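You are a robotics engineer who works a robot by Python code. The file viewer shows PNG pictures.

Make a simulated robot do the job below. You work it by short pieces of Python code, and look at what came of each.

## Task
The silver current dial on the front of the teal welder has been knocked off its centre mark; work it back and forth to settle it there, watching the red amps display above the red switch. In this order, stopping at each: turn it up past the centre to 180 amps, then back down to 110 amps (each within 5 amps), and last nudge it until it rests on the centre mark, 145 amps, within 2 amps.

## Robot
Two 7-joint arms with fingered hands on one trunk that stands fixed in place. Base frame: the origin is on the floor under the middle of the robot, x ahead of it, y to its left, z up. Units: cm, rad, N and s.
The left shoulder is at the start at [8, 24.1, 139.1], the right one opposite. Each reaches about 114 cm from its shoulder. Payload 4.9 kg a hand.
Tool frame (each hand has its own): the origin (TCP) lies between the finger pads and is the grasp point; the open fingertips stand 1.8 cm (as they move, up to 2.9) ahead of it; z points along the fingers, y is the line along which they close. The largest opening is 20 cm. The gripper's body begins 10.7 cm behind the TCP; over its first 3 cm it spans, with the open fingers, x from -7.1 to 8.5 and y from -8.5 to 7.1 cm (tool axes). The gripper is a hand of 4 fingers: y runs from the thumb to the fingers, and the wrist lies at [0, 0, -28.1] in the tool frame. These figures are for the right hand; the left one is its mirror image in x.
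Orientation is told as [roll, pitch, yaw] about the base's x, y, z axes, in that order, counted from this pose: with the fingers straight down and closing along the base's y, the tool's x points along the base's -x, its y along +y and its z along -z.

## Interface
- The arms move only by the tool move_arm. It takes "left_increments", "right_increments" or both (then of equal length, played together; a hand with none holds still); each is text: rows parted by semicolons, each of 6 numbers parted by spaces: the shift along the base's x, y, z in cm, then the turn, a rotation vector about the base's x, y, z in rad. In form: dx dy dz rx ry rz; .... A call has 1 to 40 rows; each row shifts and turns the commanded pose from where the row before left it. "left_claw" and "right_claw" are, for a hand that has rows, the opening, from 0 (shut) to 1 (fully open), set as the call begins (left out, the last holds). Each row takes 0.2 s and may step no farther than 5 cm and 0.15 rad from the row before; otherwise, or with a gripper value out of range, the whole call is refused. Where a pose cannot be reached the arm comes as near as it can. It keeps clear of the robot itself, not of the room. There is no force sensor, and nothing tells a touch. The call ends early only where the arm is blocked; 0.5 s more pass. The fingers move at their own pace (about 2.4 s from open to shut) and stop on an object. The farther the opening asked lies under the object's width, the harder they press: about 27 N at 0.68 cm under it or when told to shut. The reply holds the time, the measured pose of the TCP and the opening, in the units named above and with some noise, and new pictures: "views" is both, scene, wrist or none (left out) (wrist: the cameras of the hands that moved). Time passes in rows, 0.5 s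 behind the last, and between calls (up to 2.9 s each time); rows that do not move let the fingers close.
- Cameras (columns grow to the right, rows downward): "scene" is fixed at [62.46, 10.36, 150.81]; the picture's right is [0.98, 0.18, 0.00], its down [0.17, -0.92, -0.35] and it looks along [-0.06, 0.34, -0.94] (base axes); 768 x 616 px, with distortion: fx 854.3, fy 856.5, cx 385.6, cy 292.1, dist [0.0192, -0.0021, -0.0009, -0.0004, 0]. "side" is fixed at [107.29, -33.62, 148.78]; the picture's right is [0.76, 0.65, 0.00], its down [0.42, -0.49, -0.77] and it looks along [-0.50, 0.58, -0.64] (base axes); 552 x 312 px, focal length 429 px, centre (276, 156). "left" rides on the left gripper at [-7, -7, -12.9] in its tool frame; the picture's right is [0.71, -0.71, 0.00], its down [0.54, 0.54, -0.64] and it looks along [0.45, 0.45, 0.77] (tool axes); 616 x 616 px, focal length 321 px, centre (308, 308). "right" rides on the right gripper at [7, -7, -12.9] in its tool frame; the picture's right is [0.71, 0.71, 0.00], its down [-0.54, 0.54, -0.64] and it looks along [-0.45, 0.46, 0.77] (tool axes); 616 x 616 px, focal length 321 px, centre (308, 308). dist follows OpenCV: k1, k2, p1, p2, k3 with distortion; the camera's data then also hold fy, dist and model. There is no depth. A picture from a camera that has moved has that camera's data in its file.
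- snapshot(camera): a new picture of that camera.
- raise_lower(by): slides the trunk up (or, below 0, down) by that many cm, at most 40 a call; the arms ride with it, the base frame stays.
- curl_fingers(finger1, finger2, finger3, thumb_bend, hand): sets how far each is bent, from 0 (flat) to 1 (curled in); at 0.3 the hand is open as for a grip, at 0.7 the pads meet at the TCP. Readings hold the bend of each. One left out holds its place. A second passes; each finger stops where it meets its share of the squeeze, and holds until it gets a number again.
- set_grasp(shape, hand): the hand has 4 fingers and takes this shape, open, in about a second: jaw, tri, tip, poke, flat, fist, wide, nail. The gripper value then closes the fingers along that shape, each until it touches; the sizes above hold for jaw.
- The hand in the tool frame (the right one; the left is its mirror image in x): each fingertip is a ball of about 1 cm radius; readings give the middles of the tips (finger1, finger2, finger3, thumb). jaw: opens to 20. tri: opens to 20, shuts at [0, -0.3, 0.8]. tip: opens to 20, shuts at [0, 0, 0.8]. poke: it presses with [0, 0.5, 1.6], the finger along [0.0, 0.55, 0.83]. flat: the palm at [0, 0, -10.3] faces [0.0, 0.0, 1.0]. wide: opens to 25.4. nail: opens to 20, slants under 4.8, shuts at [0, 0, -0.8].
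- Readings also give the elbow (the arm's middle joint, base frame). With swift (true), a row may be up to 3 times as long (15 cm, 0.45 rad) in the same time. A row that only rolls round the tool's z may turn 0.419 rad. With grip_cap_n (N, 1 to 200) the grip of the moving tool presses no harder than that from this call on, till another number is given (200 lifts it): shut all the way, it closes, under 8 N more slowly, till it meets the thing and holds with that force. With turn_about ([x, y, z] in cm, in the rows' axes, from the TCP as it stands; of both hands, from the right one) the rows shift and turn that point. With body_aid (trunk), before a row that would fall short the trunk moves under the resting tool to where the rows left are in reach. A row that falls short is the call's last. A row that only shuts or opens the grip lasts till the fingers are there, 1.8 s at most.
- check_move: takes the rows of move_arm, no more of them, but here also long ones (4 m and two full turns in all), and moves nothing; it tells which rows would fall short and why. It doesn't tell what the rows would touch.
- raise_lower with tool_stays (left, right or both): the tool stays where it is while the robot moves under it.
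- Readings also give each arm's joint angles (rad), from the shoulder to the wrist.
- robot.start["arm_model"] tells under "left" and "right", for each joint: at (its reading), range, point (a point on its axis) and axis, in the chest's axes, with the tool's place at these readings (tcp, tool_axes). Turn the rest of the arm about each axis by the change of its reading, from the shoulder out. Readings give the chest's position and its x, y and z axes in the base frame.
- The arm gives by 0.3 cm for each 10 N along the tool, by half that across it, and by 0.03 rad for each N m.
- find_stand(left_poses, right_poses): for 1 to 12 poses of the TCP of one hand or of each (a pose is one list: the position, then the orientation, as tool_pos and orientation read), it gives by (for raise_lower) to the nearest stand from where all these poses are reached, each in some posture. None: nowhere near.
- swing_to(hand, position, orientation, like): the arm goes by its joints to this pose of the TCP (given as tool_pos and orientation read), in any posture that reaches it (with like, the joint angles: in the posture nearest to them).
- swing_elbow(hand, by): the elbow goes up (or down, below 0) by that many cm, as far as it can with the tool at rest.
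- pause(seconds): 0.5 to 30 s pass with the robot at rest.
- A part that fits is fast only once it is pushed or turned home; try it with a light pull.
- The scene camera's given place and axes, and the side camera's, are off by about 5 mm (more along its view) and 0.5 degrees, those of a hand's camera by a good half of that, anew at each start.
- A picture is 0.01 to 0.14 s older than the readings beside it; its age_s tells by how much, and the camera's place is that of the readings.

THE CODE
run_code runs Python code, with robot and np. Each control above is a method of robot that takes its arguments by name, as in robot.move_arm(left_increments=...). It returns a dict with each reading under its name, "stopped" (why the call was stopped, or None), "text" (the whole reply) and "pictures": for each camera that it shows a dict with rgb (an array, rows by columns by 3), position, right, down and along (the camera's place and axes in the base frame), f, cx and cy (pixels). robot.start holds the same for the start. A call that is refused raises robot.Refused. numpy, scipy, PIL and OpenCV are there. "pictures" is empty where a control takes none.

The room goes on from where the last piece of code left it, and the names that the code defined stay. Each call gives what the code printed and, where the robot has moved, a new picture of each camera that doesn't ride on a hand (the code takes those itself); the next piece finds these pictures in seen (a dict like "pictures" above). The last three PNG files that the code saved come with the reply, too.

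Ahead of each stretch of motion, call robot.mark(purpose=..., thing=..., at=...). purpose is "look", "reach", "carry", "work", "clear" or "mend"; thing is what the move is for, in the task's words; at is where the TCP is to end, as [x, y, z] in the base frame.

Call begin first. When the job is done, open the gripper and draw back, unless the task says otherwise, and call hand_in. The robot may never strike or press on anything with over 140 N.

Request:
begin()

```text
The code runs in /workdir/runs/start0.
time_s: 0.0
left_tool_pos: [37.09, 45.51, 78.95]
left_orientation: [-0.002, 0.001, -0.001]
left_gripper_width: 19.97
left_shape: jaw
left_bend: [0.3, 0.3, 0.3, 0.3]
left_fingertips: [[-10.98, 0.0, 0.8], [-0.01, 11.09, 0.8], [10.97, -0.04, 0.72], [-0.05, -10.96, 0.8]]
left_joint angles: [0.524, -0.171, 0.098, 2.155, 0.019, -1.984, 0.958]
left_elbow: [4.73, 22.5, 94.36]
right_tool_pos: [49.7, 1.64, 80.27]
right_orientation: [-0.001, 0.001, 0.0]
right_gripper_width: 19.99
right_shape: jaw
right_bend: [0.3, 0.3, 0.3, 0.3]
right_fingertips: [[10.89, 0.02, 0.88], [-0.03, 10.88, 0.8], [-10.91, 0.01, 0.81], [-0.07, -11.02, 0.84]]
right_joint angles: [-0.396, 0.12, -0.171, 1.878, 0.021, -1.997, -0.997]
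right_elbow: [16.09, -19.62, 95.26]
trunk travel left (down, up): [-40.8, 43.2]
chest position: [0.3, 0.11, 139.03]
chest axes: [[1.0, 0.0004, -0.0023], [-0.0004, 1.0, -0.0011], [0.0023, 0.0011, 1.0]]
at 0 s; pictures: scene, side
```

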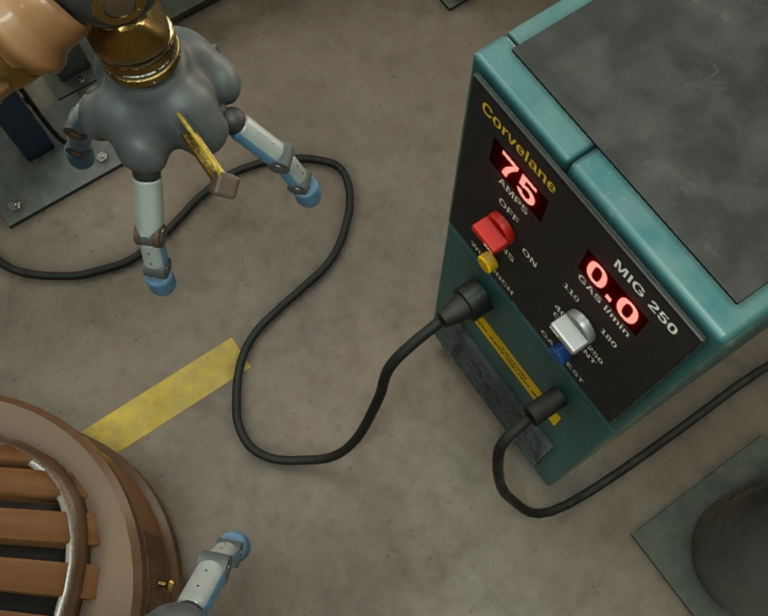

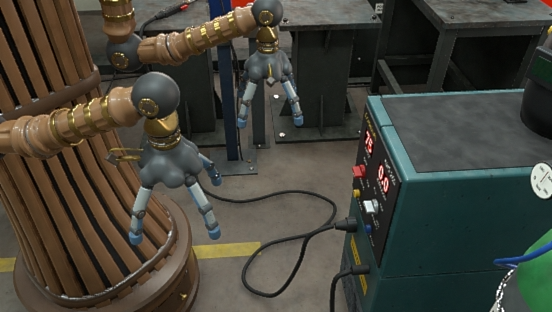

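```python
from PIL import Image
import cv2
st=robot.start
print(st.keys())
for k,v in st['pictures'].items():
    print(k,{a:(b if a!='rgb' else b.shape) for a,b in v.items()})
print(st['arm_model'])
sc=st['pictures']['scene']['rgb']; sd=st['pictures']['side']['rgb']
Image.fromarray(sc[180:440,440:700]).resize((1040,1040),Image.BICUBIC).save('a.png')
Image.fromarray(sd[110:290,320:440]).resize((720,1080),Image.BICUBIC).save('b.png')
for c in ['left','right']:
    r=robot.snapshot(camera=c)
    print(r['pictures'][c].keys())
    globals()['p_'+c]=r['pictures'][c]
Image.fromarray(np.hstack([p_left['rgb'],p_right['rgb']])).save('c.png')
```

```text
dict_keys(['stopped', 'text', 'time_s', 'left_tool_pos', 'left_orientation', 'left_gripper_width', 'left_shape', 'left_bend', 'left_fingertips', 'left_joint angles', 'left_elbow', 'right_tool_pos', 'right_orientation', 'right_gripper_width', 'right_shape', 'right_bend', 'right_fingertips', 'right_joint angles', 'right_elbow', 'trunk travel left (down, up)', 'chest position', 'chest axes', 'pictures', 'arm_model'])
scene {'position': array([ 62.46,  10.36, 150.81]), 'right': array([0.9829, 0.184 , 0.    ]), 'down': array([ 0.1725, -0.9215, -0.348 ]), 'along': array([-0.064 ,  0.342 , -0.9375]), 'f': 854.3, 'cx': 385.6, 'cy': 292.1, 'fy': 856.5, 'dist': array([ 0.0192, -0.0021, -0.0009, -0.0004,  0.    ]), 'model': 'radial', 'age_s': 0.026, 'rgb': (616, 768, 3)}
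right {'position': array([42.69, -5.33, 93.18]), 'right': array([-7.092e-01,  7.050e-01, -2.000e-04]), 'down': array([0.5408, 0.5442, 0.6414]), 'along': array([ 0.4524,  0.4547, -0.7672]), 'f': 321.3, 'cx': 308.0, 'cy': 308.0, 'age_s': 0.034, 'rgb': (616, 616, 3)}
left {'position': array([44.17, 38.48, 91.9 ]), 'right': array([-0.7068, -0.7074,  0.0017]), 'down': array([-0.5415,  0.5425,  0.6422]), 'along': array([-0.4552,  0.453 , -0.7665]), 'f': 321.3, 'cx': 308.0, 'cy': 308.0, 'age_s': 0.015, 'rgb': (616, 616, 3)}
side {'position': array([107.29, -33.62, 148.78]), 'right': array([0.7603, 0.6496, 0.    ]), 'down': array([ 0.4176, -0.4887, -0.766 ]), 'along': array([-0.4976,  0.5824, -0.6428]), 'f': 428.6, 'cx': 276.0, 'cy': 156.0, 'age_s': 0.035, 'rgb': (312, 552, 3)}
{'left': {'at': [0.5243, -0.17087, 0.09756, 2.15513, 0.01885, -1.98392, 0.95819], 'range': [[-1.8675, 1.8675], [-1.15192, 2.16421], [-2.56563, 2.56563], [0.03491, 2.56563], [-2.86234, 2.86234], [-2.00713, 2.00713], [-3.00197, 3.00197]], 'point': [[7.66, 23.93, 11.09], [7.69, 23.94, 0.06], [5.74, 22.82, -13.17], [4.52, 22.57, -44.72], [15.72, 30.55, -43.16], [36.71, 45.32, -31.8], [36.73, 45.33, -38.8]], 'axis': [[-0.0023, -0.0011, 1.0], [0.5006, -0.8657, 0.0002], [0.145, 0.0841, 0.9859], [0.5814, -0.8134, -0.0161], [-0.7477, -0.5264, -0.4047], [0.5753, -0.818, 0.0012], [-0.0035, -0.0011, 1.0]], 'slides': [False, False, False, False, False, False, False], 'tcp': [36.81, 45.35, -59.87], 'tool_axes': [[-1.0, -0.0003, -0.0035], [-0.0004, 1.0, 0.0011], [0.0035, 0.0011, -1.0]]}, 'right': {'at': [-0.39654, 0.12008, -0.17017, 1.87867, 0.02164, -1.99578, -0.99658], 'range': [[-1.8675, 1.8675], [-1.15192, 2.16421], [-2.56563, 2.56563], [0.03491, 2.56563], [-2.86234, 2.86234], [-2.00713, 2.00713], [-3.00197, 3.00197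]], 'point': [[7.66, -24.26, 11.04], [7.69, -24.24, 0.01], [9.2, -23.61, -13.31], [16.19, -19.92, -43.88], [27.77, -12.53, -42.15], [49.2, 1.36, -30.49], [49.22, 1.37, -37.49]], 'axis': [[0.0023, 0.0011, -1.0], [0.3862, -0.9224, -0.0001], [0.1128, 0.0474, -0.9925], [0.5357, -0.8441, 0.0206], [0.7633, 0.4946, 0.4156], [0.5434, -0.8395, 0.0009], [0.0036, 0.0012, -1.0]], 'slides': [False, False, False, False, False, False, False], 'tcp': [49.3, 1.39, -58.56], 'tool_axes': [[-1.0, -0.0003, -0.0036], [-0.0003, 1.0, 0.0012], [0.0036, 0.0012, -1.0]]}}
dict_keys(['position', 'right', 'down', 'along', 'f', 'cx', 'cy', 'age_s', 'rgb'])
dict_keys(['position', 'right', 'down', 'along', 'f', 'cx', 'cy', 'age_s', 'rgb'])
at 0 s; pictures: a.png, b.png, c.png
```

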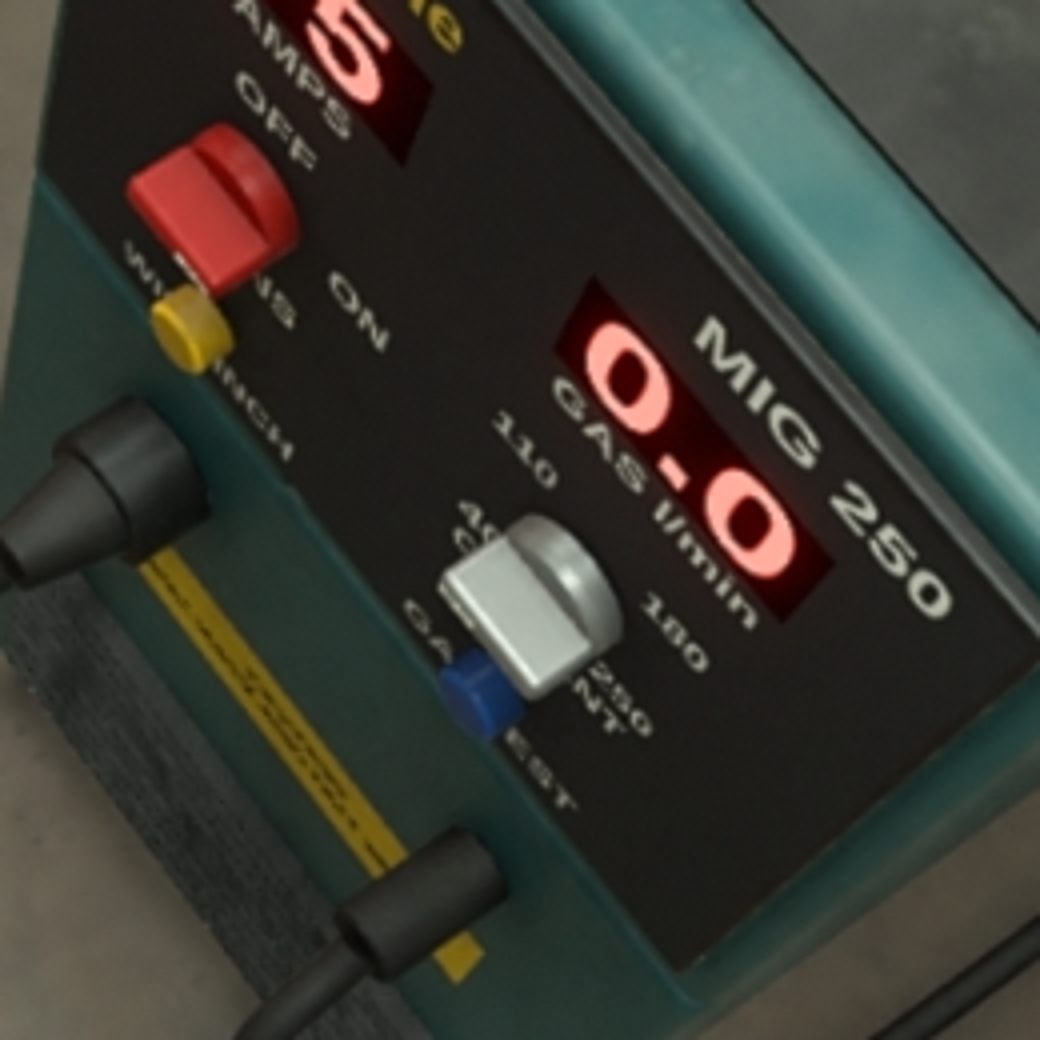

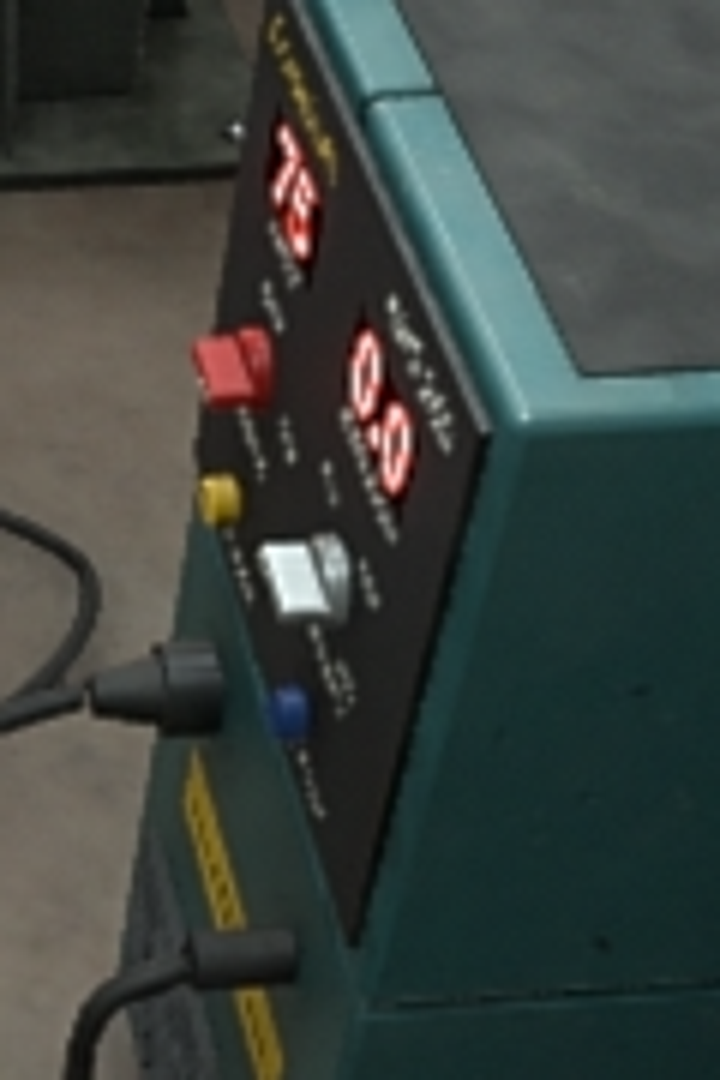

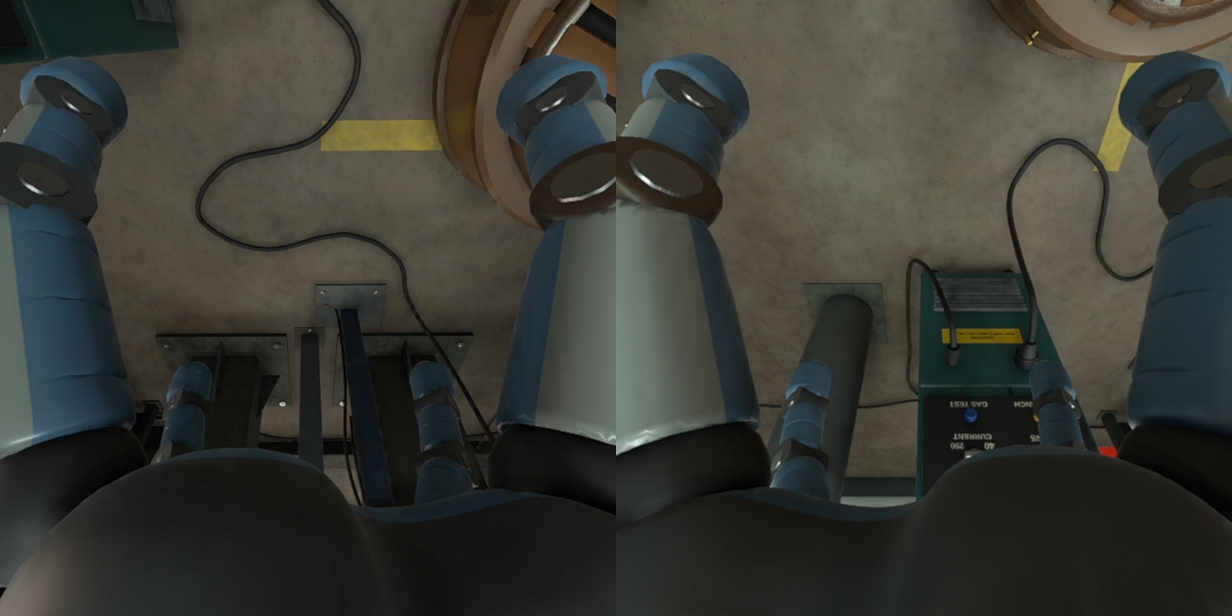

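```python
np.set_printoptions(precision=3,suppress=True)
def ray(p,u,v):
    if 'dist' in p:
        K=np.array([[p['f'],0,p['cx']],[0,p['fy'],p['cy']],[0,0,1]])
        x,y=cv2.undistortPoints(np.array([[[u,v]]],float),K,p['dist'])[0,0]
    else: x,y=(u-p['cx'])/p['f'],(v-p['cy'])/p['f']
    d=p['along']+x*p['right']+y*p['down']
    return np.array(p['position'],float),d/np.linalg.norm(d)
def proj(p,X):
    X=np.atleast_2d(X)-p['position']
    c=np.stack([X@p['right'],X@p['down'],X@p['along']],1)
    K=np.array([[p['f'],0,p['cx']],[0,p.get('fy',p['f']),p['cy']],[0,0,1]])
    return cv2.projectPoints(c,np.zeros(3),np.zeros(3),K,p.get('dist',np.zeros(5)))[0][:,0]
def tri(*rays):
    A=np.zeros((3,3));b=np.zeros(3)
    for o,d in rays:
        M=np.eye(3)-np.outer(d,d);A+=M;b+=M@o
    X=np.linalg.solve(A,b)
    return X,[round(float(np.linalg.norm(np.cross(X-o,d))),2) for o,d in rays]
S=st['pictures']['scene'];D=st['pictures']['side']
A=lambda u,v:(440+(u+.5)/4-.5,180+(v+.5)/4-.5)
B=lambda u,v:(320+(u+.5)/6-.5,110+(v+.5)/6-.5)
pts={'TR':((704,341),B(490,433)),'BR':(A(678,972),B(355,945)),
'blue':(A(468,705),B(279,714)),'yellow':(A(180,338),B(210,502)),
'barL':(A(442,577),B(262,545)),'barR':(A(538,690),B(280,612)),
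'0a':(A(628,378),B(366,373)),'0b':(A(750,523),B(396,452)),'dot':(A(674,474),B(375,435)),
'110':(A(524,450),B(328,482)),'180':(A(676,632),B(369,584)),'ON':(A(358,312),B(288,441)),'OFF':(A(275,120),B(272,307)),
'redL':(A(128,187),B(195,342)),'redR':(A(215,290),B(208,403))}
P={}
for k,(a,b) in pts.items():
    P[k],e=tri(ray(S,*a),ray(D,*b));print(k,P[k],e)
Image.fromarray(np.rot90(p_right['rgb'][250:510,280:480],2)).resize((800,1040),Image.BICUBIC).save('a.png')
Image.fromarray(sc[295:375,535:615]).resize((960,960),Image.BICUBIC).save('b.png')
Image.fromarray(sd[185:235,350:400]).resize((900,900),Image.BICUBIC).save('c.png')
```

```text
TR [84.009 35.105 84.908] [0.14, 0.14]
BR [83.939 34.818 54.38 ] [0.19, 0.19]
blue [76.339 39.865 59.426] [0.11, 0.11]
yellow [66.845 49.094 59.703] [0.04, 0.04]
barL [73.924 40.169 68.44 ] [0.08, 0.08]
barR [76.57  37.614 68.234] [0.06, 0.06]
0a [76.138 42.074 78.44 ] [0.09, 0.09]
0b [79.237 39.236 78.011] [0.05, 0.05]
dot [77.682 40.531 77.025] [0.1, 0.1]
110 [75.165 42.905 71.003] [0.06, 0.06]
180 [79.414 39.002 70.723] [0.1, 0.1]
ON [70.996 47.355 67.619] [0.08, 0.08]
OFF [67.764 50.225 72.023] [0.04, 0.04]
redL [64.503 49.411 68.531] [0.12, 0.12]
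redR [67.072 47.011 67.932] [0.09, 0.09]
at 0 s; pictures: a.png, b.png, c.png
```

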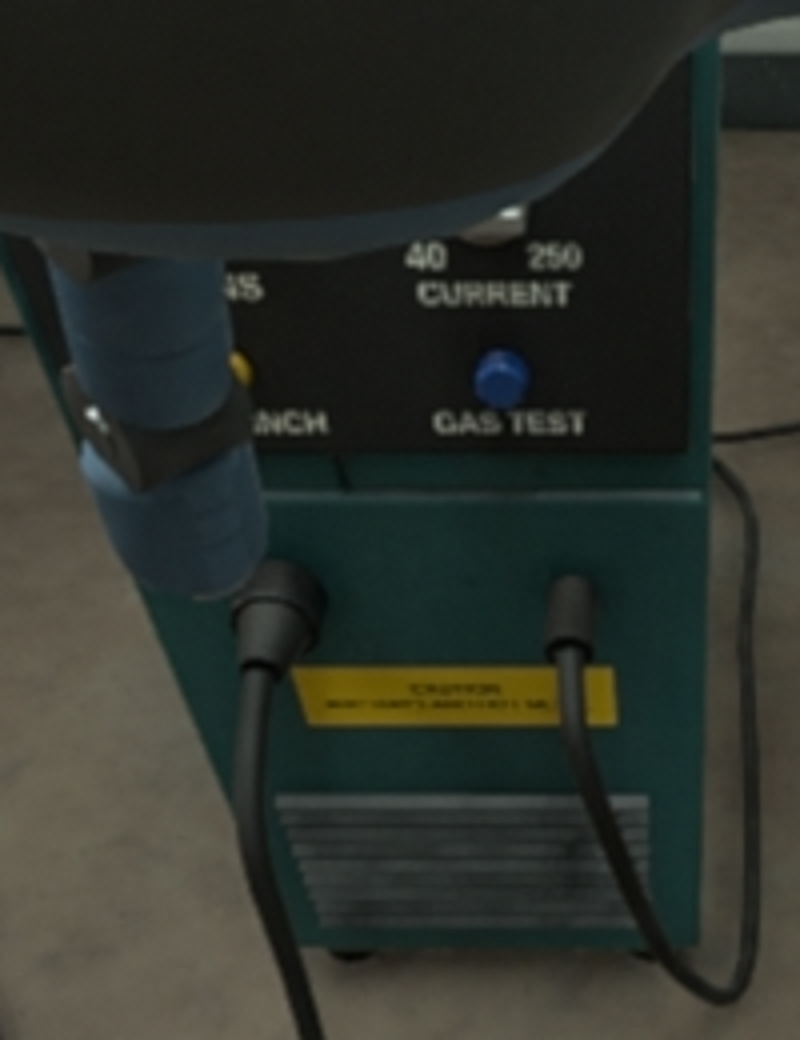

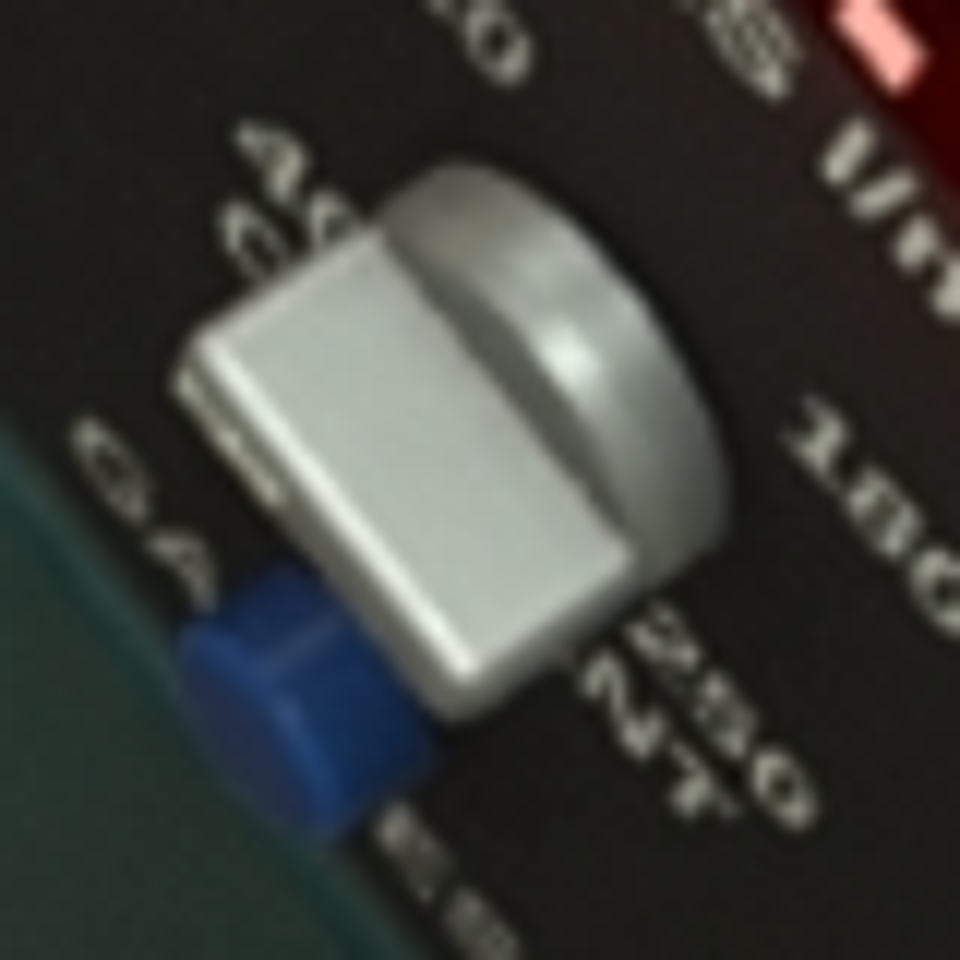

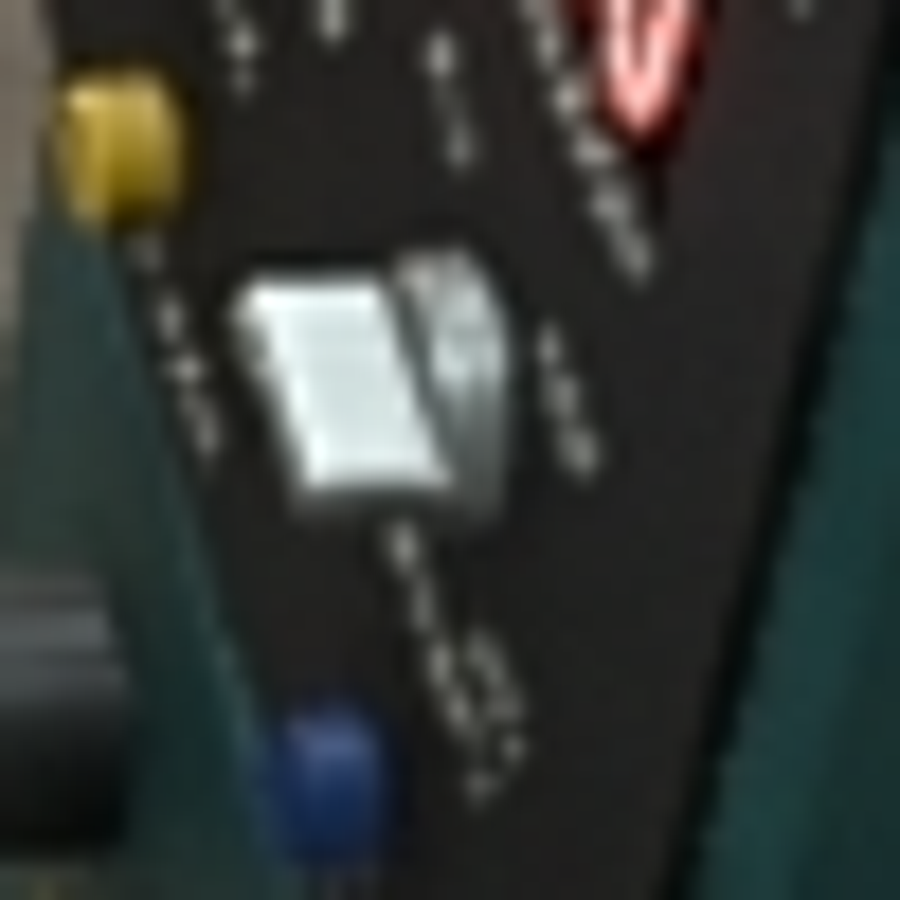

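```python
from scipy.spatial.transform import Rotation as Rot
from scipy.optimize import least_squares
pl=np.array([P[k] for k in ['TR','BR','0a','0b','dot','110','180','ON','OFF']])
c=pl.mean(0);u2=np.linalg.svd(pl[:,:2]-c[:2])[2][0];u2*=np.sign(u2[0])
u=np.array([*u2,0]);n=np.array([-u[1],u[0],0]);Z=np.array([0,0,1.])
print('u',u,'n',n,np.degrees(np.arctan2(n[1],n[0])),(pl-c)@n)
def onz(p,uv,z):
    o,d=ray(p,*uv);return o+d*(z-o[2])/d[2]
a=onz(S,(476,73),84.9);b=onz(S,(704,341),84.9);print('top edge',a,b,np.degrees(np.arctan2(b[0]-a[0],-(b[1]-a[1]))))
a=onz(S,(449,222),54.4);b=onz(S,A(678,972),54.4);print('bot edge',a,b,np.degrees(np.arctan2(b[0]-a[0],-(b[1]-a[1]))))
A2=lambda u,v:(535+(u+.5)/12-.5,295+(v+.5)/12-.5)
B2=lambda u,v:(350+(u+.5)/18-.5,185+(v+.5)/18-.5)
for k,(a,b) in {'fl':((195,340),(243,285)),'fr':((465,680),(308,490)),'bl':((380,232),(380,283)),'br':((636,550),(455,485)),'frb':((455,722),(305,527))}.items():
    X,e=tri(ray(S,*A2(*a)),ray(D,*B2(*b)));print(k,X,e,'u',(X-c)@u,'n',(X-c)@n)
for k in P: print(k,round((P[k]-c)@u,2),round((P[k]-c)@n,2),round(P[k][2],2))
R0=np.diag([-1.,1,-1])
def rpy(R): return Rot.from_matrix(R@R0.T).as_euler('xyz')
def Rof(o): return Rot.from_euler('xyz',o).as_matrix()@R0
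def Rt(th):  # tool y is th clockwise from up, seen facing the panel
    y=np.cos(th)*Z+np.sin(th)*u
    return np.stack([np.cross(y,n),y,n],1)
G=np.array([75.0,38.6,67.8])
for th0 in (-90,0):
    poses=[list(G-10*n)+list(rpy(Rt(np.radians(th0))))]+[list(G)+list(rpy(Rt(np.radians(th0+t)))) for t in (0,45,90,140)]
    print(th0,robot.find_stand(right_poses=[[float(x) for x in p] for p in poses])['text'])
    print(th0,robot.find_stand(left_poses=[[float(x) for x in p] for p in poses])['text'])
```

```text
u [ 0.726 -0.688  0.   ] n [0.688 0.726 0.   ] 46.54045666629915 [ 0.258  0.001 -0.098 -0.026 -0.155 -0.164 -0.074  0.198  0.059]
top edge [62.135 56.7   84.9  ] [83.898 34.994 84.9  ] 45.07681396835654
bot edge [61.91  56.075 54.4  ] [83.792 34.67  54.4  ] 45.63137227593325
fl [73.917 40.219 68.451] [0.0, 0.0] u -1.6366221635458833 n -2.971736164901623
fr [76.553 37.813 67.977] [0.02, 0.02] u 1.9313751212622414 n -2.905208400275953
bl [75.375 41.499 68.447] [0.04, 0.04] u -1.4589337683633214 n -1.0397295387707477
br [77.951 39.36  67.751] [0.07, 0.07] u 1.8821779483806877 n -0.8202642711284297
frb [76.642 37.661 67.382] [0.03, 0.03] u 2.1008368229708876 n -2.954281627642479
TR 9.21 0.26 84.91
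BR 9.35 0.0 54.38
blue 0.36 -1.56 59.43
yellow -12.87 -1.39 59.7
barL -1.6 -3.0 68.44
barR 2.08 -3.04 68.23
0a -1.3 -0.1 78.44
0b 2.9 -0.03 78.01
dot 0.88 -0.16 77.03
110 -2.58 -0.16 71.0
180 3.19 -0.07 70.72
ON -8.67 0.2 67.62
OFF -12.99 0.06 72.02
redL -14.79 -2.78 68.53
redR -11.28 -2.75 67.93
solution.py:74: UserWarning: Gimbal lock detected. Setting third angle to zero since it is not possible to uniquely determine all angles.
-90 by: -40.0
-90 by: -30.0
0 by: -40.0
0 by: -30.0
at 0 s; pictures: scene, side
```

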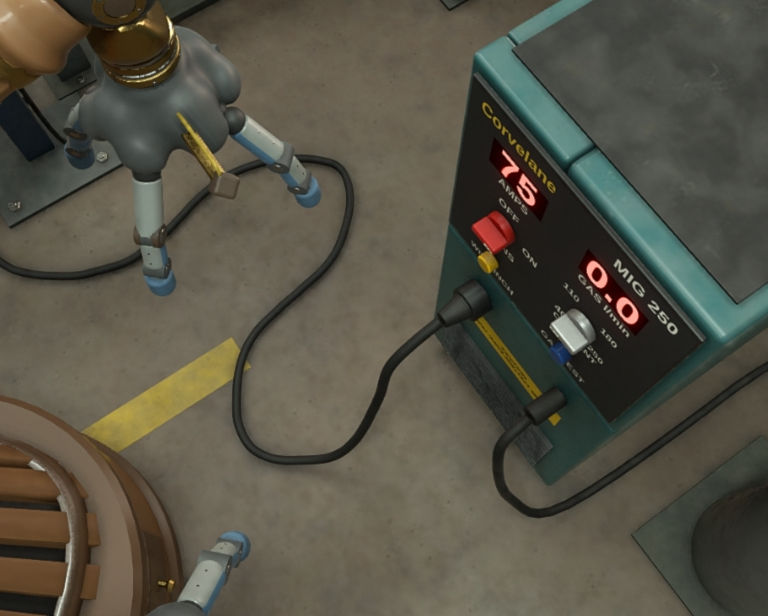

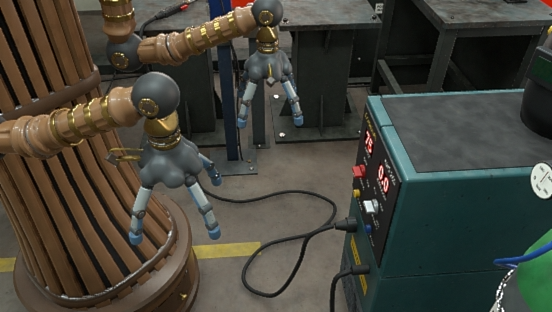

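```python
import warnings;warnings.filterwarnings('ignore')
AM=st['arm_model']
def fk(h,q,chest):
    m=AM[h];R=np.eye(3);t=np.zeros(3);pts=[]
    for i in range(7):
        p=np.array(m['point'][i]);pts.append(R@p+t+chest)
        Ri=Rot.from_rotvec(np.array(m['axis'][i])*(q[i]-m['at'][i])).as_matrix()
        t=R@(p-Ri@p)+t;R=R@Ri
    return R@np.array(m['tcp'])+t+chest,R@np.array(m['tool_axes']).T,pts
def ik(h,p,Rg,q0,chest):
    lo,hi=np.array(AM[h]['range']).T
    def f(q):
        a,b,_=fk(h,q,chest)
        return np.r_[a-p,30*Rot.from_matrix(b@Rg.T).as_rotvec(),0.05*(q-q0)]
    s=least_squares(f,np.clip(q0,lo+1e-3,hi-1e-3),bounds=(lo,hi));return s.x,np.linalg.norm(s.fun[:6])
ang=np.radians(45.7);n=np.array([np.cos(ang),np.sin(ang),0]);u=np.array([n[1],-n[0],0])
for h in ('right','left'):
  for by in (0,-10,-20,-25,-30,-40):
    ch=np.array([0.3,0.11,139.03+by])
    q,e=ik(h,G,Rt(0),np.array(AM[h]['at']),ch)
    print(h,by,q,round(e,2),fk(h,q,ch)[2][3])
# heading from the right hand camera: panel's lower edge, teal ledge, grille, foot
W=p_right
Cw=lambda x,y:(479-((x+.5)/4-.5),509-((y+.5)/4-.5))
print('BR',tri(ray(S,*A(678,972)),ray(D,*B(355,945)),ray(W,*Cw(688,452))))
print('blue',tri(ray(S,*A(468,705)),ray(D,*B(279,714)),ray(W,*Cw(498,383))))
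for (a,b,z) in [((270,496),(698,496),52),((277,797),(648,797),22),((300,946),(698,947),3)]:
    a=onz(W,Cw(*a),z);b=onz(W,Cw(*b),z);print(a,b,np.degrees(np.arctan2(b[0]-a[0],-(b[1]-a[1]))))
```

```text
right 0 [-0.717  0.665 -0.149  0.192  0.058  0.583  0.049] 7.73 [ 30.877  -3.399 106.428]
right -10 [-0.709  0.72  -0.196  0.192  0.097  0.631  0.053] 1.68 [32.213 -2.307 98.151]
right -20 [-0.542  0.502 -0.382  0.849  0.34   0.247 -0.148] 0.0 [28.593 -9.939 81.739]
right -25 [-0.533  0.458 -0.342  1.041  0.47   0.097 -0.318] 0.0 [ 27.398 -11.082  75.695]
right -30 [-0.644  0.428 -0.138  1.188  0.575 -0.051 -0.516] 0.0 [ 25.565 -10.24   70.112]
right -40 [-0.832  0.444  0.143  1.406  0.327 -0.299 -0.375] 0.0 [23.948 -7.548 60.471]
left 0 [ 0.2    0.454 -1.014  0.429 -1.328 -1.27   2.423] 0.0 [29.928 24.948 99.911]
left -10 [ 0.358  0.154 -0.594  1.099 -1.69  -1.033  1.969] 0.0 [18.516 25.534 85.454]
left -20 [ 0.222  0.062 -0.364  1.444 -1.597 -0.939  1.654] 0.0 [14.876 24.121 74.709]
left -25 [ 0.198  0.048 -0.332  1.579 -1.512 -0.933  1.501] 0.0 [14.313 23.977 69.625]
left -30 [ 0.191  0.05  -0.323  1.697 -1.424 -0.944  1.352] 0.0 [14.396 23.984 64.637]
left -40 [ 0.202  0.096 -0.342  1.893 -1.254 -1.01   1.075] 0.0 [16.385 24.383 54.97 ]
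BR (array([83.798, 35.379, 53.288]), [0.49, 0.33, 0.35])
blue (array([76.062, 40.544, 58.394]), [0.55, 0.21, 0.46])
[66.435 49.349 52.   ] [82.31  33.576 52.   ] 45.18561178700824
[64.198 58.327 22.   ] [83.299 39.346 22.   ] 45.17987088547303
[62.134 60.005  3.   ] [85.719 36.425  3.   ] 45.005946630733874
at 0 s; pictures: none, as the robot has not moved
```

```python
ang=np.radians(45.25);n=np.array([np.cos(ang),np.sin(ang),0]);u=np.array([n[1],-n[0],0])
def fmt(rows): return '; '.join(' '.join('%.4f'%x for x in r) for r in rows)
def seg(p0,Ra,p1,Rb,N,ease=False):
    s=np.linspace(0,1,N+1)
    if ease: s=0.5*s+0.5*(3*s**2-2*s**3)
    rv=Rot.from_matrix(Rb@Ra.T).as_rotvec()
    return [np.r_[(p1-p0)*d,rv*d] for d in np.diff(s)]
p0=np.array(st['right_tool_pos']);Ra=Rof(st['right_orientation'])
G=np.array([75.0,38.7,67.6])
for by in (-15,-20,-25,-30,-35):
    g=G-Z*by
    rows=seg(p0,Ra,g-9*n,Rt(0),14)+seg(g-9*n,Rt(0),g,Rt(0),3)+[np.r_[0,0,0,n*np.radians(140)/10]]*10+[np.r_[0,0,0,-n*np.radians(90)/6]]*6
    print(by,robot.check_move(right_increments=fmt(rows))['text'])
```

```text
-15 every row is in reach
right fingertips at the last pose, as now bent (base frame): [[70.4, 44.0, 91.0], [81.3, 33.2, 89.7], [80.3, 34.2, 74.4], [69.4, 45.0, 75.6]]
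-20 every row is in reach
right fingertips at the last pose, as now bent (base frame): [[70.4, 44.0, 95.9], [81.3, 33.2, 94.6], [80.3, 34.2, 79.3], [69.4, 45.0, 80.5]]
-25 every row is in reach
right fingertips at the last pose, as now bent (base frame): [[70.4, 44.0, 101.0], [81.3, 33.2, 99.7], [80.3, 34.2, 84.3], [69.4, 45.0, 85.6]]
-30 every row is in reach
right fingertips at the last pose, as now bent (base frame): [[70.4, 44.0, 106.0], [81.3, 33.2, 104.7], [80.3, 34.2, 89.3], [69.4, 45.0, 90.6]]
-35 every row is in reach
right fingertips at the last pose, as now bent (base frame): [[70.4, 44.0, 110.9], [81.3, 33.2, 109.6], [80.3, 34.2, 94.2], [69.4, 45.0, 95.5]]
at 0 s; pictures: scene, side
```

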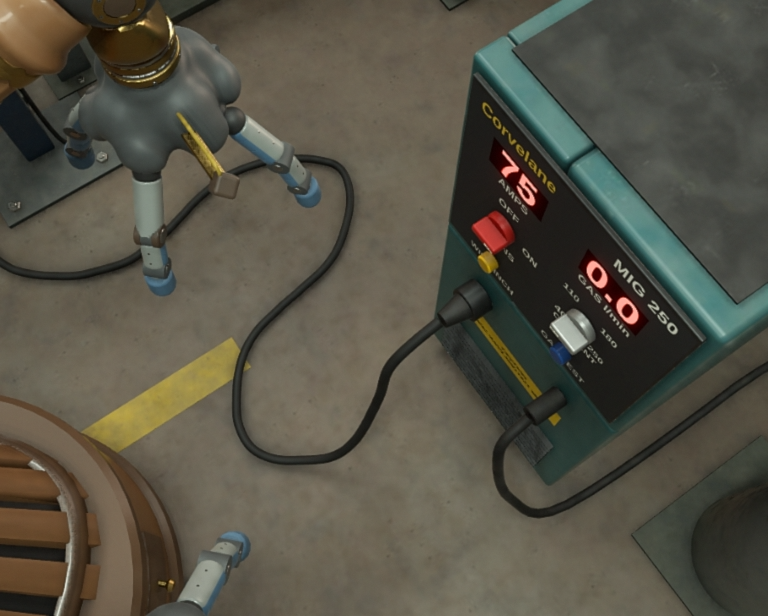

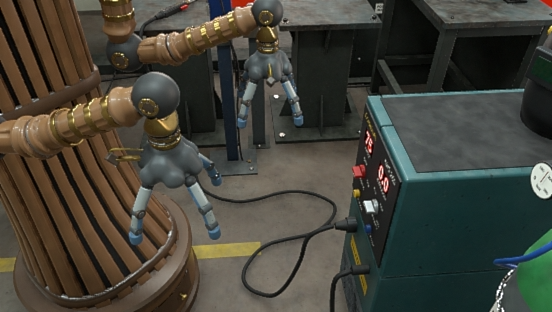

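```python
F=np.array([75.05,39.55,67.0])  # middle of the bar's front face, first estimate
pre=F-7*n
robot.mark(purpose='reach',thing='silver current dial',at=[float(x) for x in pre])
r=robot.raise_lower(by=-20);print(r['text'])
p0=np.array(r['right_tool_pos']);Ra=Rof(r['right_orientation'])
rows=seg(p0,Ra,pre,Rt(0),16,ease=True)
print(np.abs([np.linalg.norm(x[3:]) for x in rows]).max())
ck=robot.check_move(right_increments=fmt(rows))['text'];print(ck)
if ck.startswith('every row'):
    r=robot.move_arm(right_increments=fmt(rows),right_claw=0.28,views='both');print(r['text'])
    W1=r['pictures']['right'];r1=r
    Image.fromarray(W1['rgb']).resize((1232,1232),Image.BICUBIC).save('a.png')
```

```text
time_s: 3.0
left_tool_pos: [37.16, 45.48, 58.92]
left_orientation: [-0.002, 0.001, -0.001]
left_gripper_width: 19.97
left_shape: jaw
left_bend: [0.3, 0.3, 0.3, 0.3]
left_fingertips: [[-10.98, 0.0, 0.8], [-0.01, 11.09, 0.8], [10.97, -0.04, 0.72], [-0.05, -10.96, 0.8]]
left_joint angles: [0.525, -0.171, 0.094, 2.15, 0.019, -1.981, 0.96]
left_elbow: [4.55, 22.51, 74.38]
right_tool_pos: [49.67, 1.46, 60.39]
right_orientation: [-0.001, 0.001, 0.0]
right_gripper_width: 19.99
right_shape: jaw
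right_bend: [0.3, 0.3, 0.3, 0.3]
right_fingertips: [[10.89, 0.02, 0.88], [-0.03, 10.88, 0.8], [-10.91, 0.01, 0.81], [-0.07, -11.02, 0.84]]
right_joint angles: [-0.405, 0.12, -0.161, 1.876, 0.021, -1.995, -0.998]
right_elbow: [16.52, -19.81, 75.36]
trunk travel left (down, up): [-20.8, 63.2]
chest position: [0.24, 0.18, 119.07]
chest axes: [[1.0, 0.0, -0.0022], [0.0, 1.0, -0.0011], [0.0022, 0.0011, 1.0]]
0.1337553827913468
every row is in reach
right fingertips at the last pose, as now bent (base frame): [[62.8, 42.8, 66.9], [70.5, 35.1, 77.8], [78.3, 27.5, 66.9], [70.6, 35.2, 55.9]]
time_s: 7.5
left_tool_pos: [37.12, 45.52, 58.95]
left_orientation: [-0.002, 0.001, -0.001]
left_gripper_width: 19.97
left_shape: jaw
left_bend: [0.3, 0.3, 0.3, 0.3]
left_fingertips: [[-10.98, 0.0, 0.8], [-0.01, 11.09, 0.8], [10.97, -0.04, 0.72], [-0.05, -10.96, 0.8]]
left_joint angles: [0.527, -0.171, 0.096, 2.154, 0.019, -1.983, 0.958]
left_elbow: [4.62, 22.51, 74.53]
right_tool_pos: [69.92, 34.73, 66.99]
right_orientation: [1.571, -0.001, -0.782]
right_gripper_width: 5.62
right_shape: jaw
right_bend: [0.59, 0.59, 0.59, 0.58]
right_fingertips: [[3.71, -0.04, 0.8], [0.08, 3.69, 0.84], [-3.71, 0.1, 0.78], [-0.03, -3.85, 0.84]]
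right_joint angles: [-0.213, 0.375, -0.827, 1.121, 1.011, 0.246, -0.717]
right_elbow: [25.9, -17.03, 78.71]
right joints allow a turn about the tool's z of: [3.84, -3.84]
trunk travel left (down, up): [-20.8, 63.2]
chest position: [0.29, 0.23, 119.07]
chest axes: [[1.0, 0.0, -0.0026], [0.0, 1.0, -0.0015], [0.0026, 0.0015, 1.0]]
at 7 s; pictures: scene, side, a.png
```

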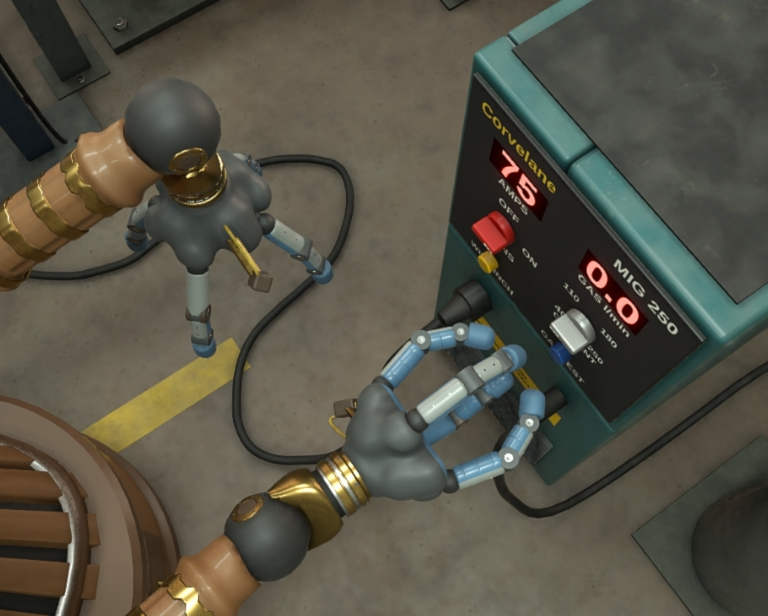

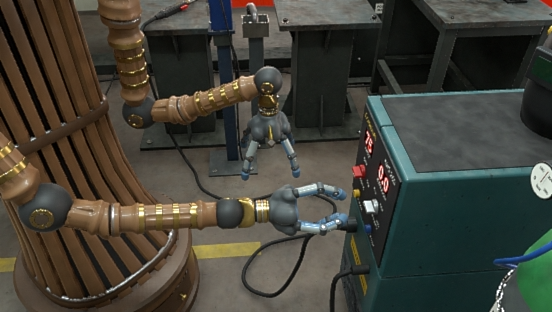

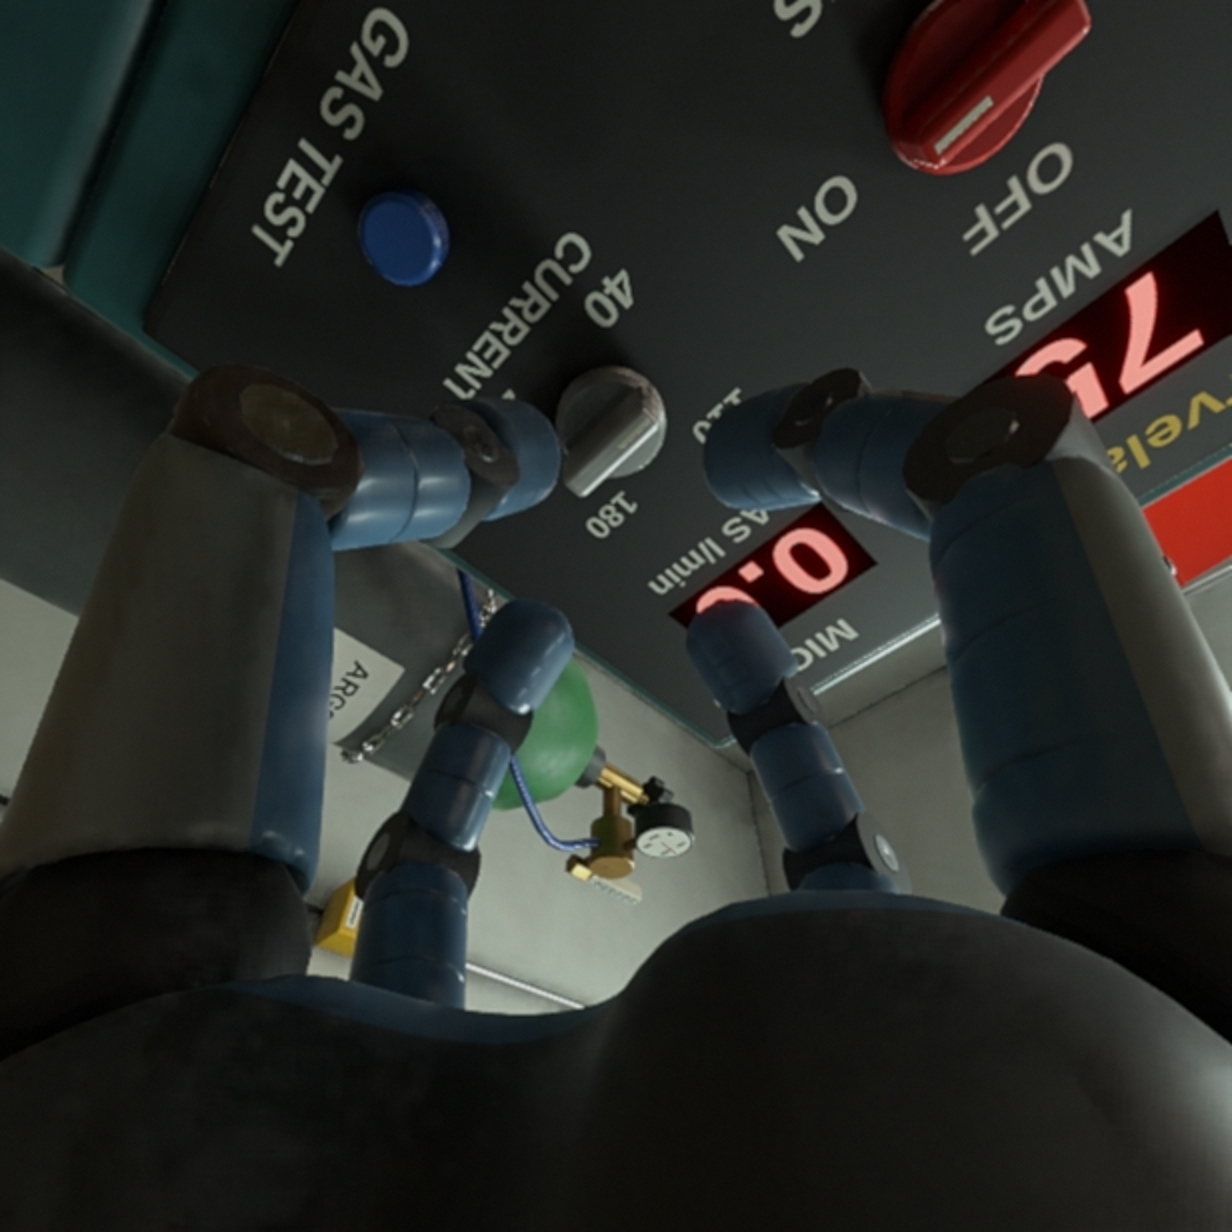

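```python
snaps={c:[robot.snapshot(camera=c) for _ in range(5)] for c in ('right','scene','side')}
def avg(L,c):
    p=dict(L[0]['pictures'][c]);p['rgb']=np.mean([x['pictures'][c]['rgb'] for x in L],0).astype(np.uint8)
    for k in ('position','right','down','along'): p[k]=np.mean([x['pictures'][c][k] for x in L],0)
    return p
W1,S1,D1=[avg(snaps[c],c) for c in ('right','scene','side')]
print(snaps['right'][0]['text'])
print([x['pictures']['right']['position'] for x in snaps['right']])
def zoom(p,x0,y0,w,h,s,name,marks=None,gam=1):
    im=p['rgb'][y0:y0+h,x0:x0+w]
    im=(255*(im/255.)**gam).astype(np.uint8)
    im=np.array(Image.fromarray(im).resize((w*s,h*s),Image.BICUBIC))
    if marks is not None:
        for m in marks:
            cv2.circle(im,(int(round((m[0]-x0+.5)*s-.5)),int(round((m[1]-y0+.5)*s-.5))),2,(255,255,0),-1)
    Image.fromarray(im).save(name)
p1=np.array(r1['right_tool_pos']);R1=Rof(r1['right_orientation'])
tips=p1+np.array(r1['right_fingertips'])@R1.T
def ring(p,C,rad,N=24):
    d=C-p['position'];d/=np.linalg.norm(d);a=np.cross(d,Z);a/=np.linalg.norm(a);b=np.cross(d,a)
    return proj(p,[C+rad*(np.cos(t)*a+np.sin(t)*b) for t in np.linspace(0,2*np.pi,N,endpoint=False)])
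zoom(W1,220,160,200,200,6,'a.png',np.vstack([ring(W1,t,1.0) for t in tips]),0.7)
zoom(S1,450,290,160,150,7,'b.png',np.vstack([ring(S1,t,1.0) for t in tips]),0.8)
zoom(D1,310,170,80,70,14,'c.png',np.vstack([ring(D1,t,1.0) for t in tips]),0.8)
```

```text
taken
[array([55.97, 30.55, 60.03]), array([55.97, 30.55, 60.03]), array([55.97, 30.55, 60.03]), array([55.97, 30.55, 60.03]), array([55.97, 30.55, 60.03])]
at 7 s; pictures: a.png, b.png, c.png
```

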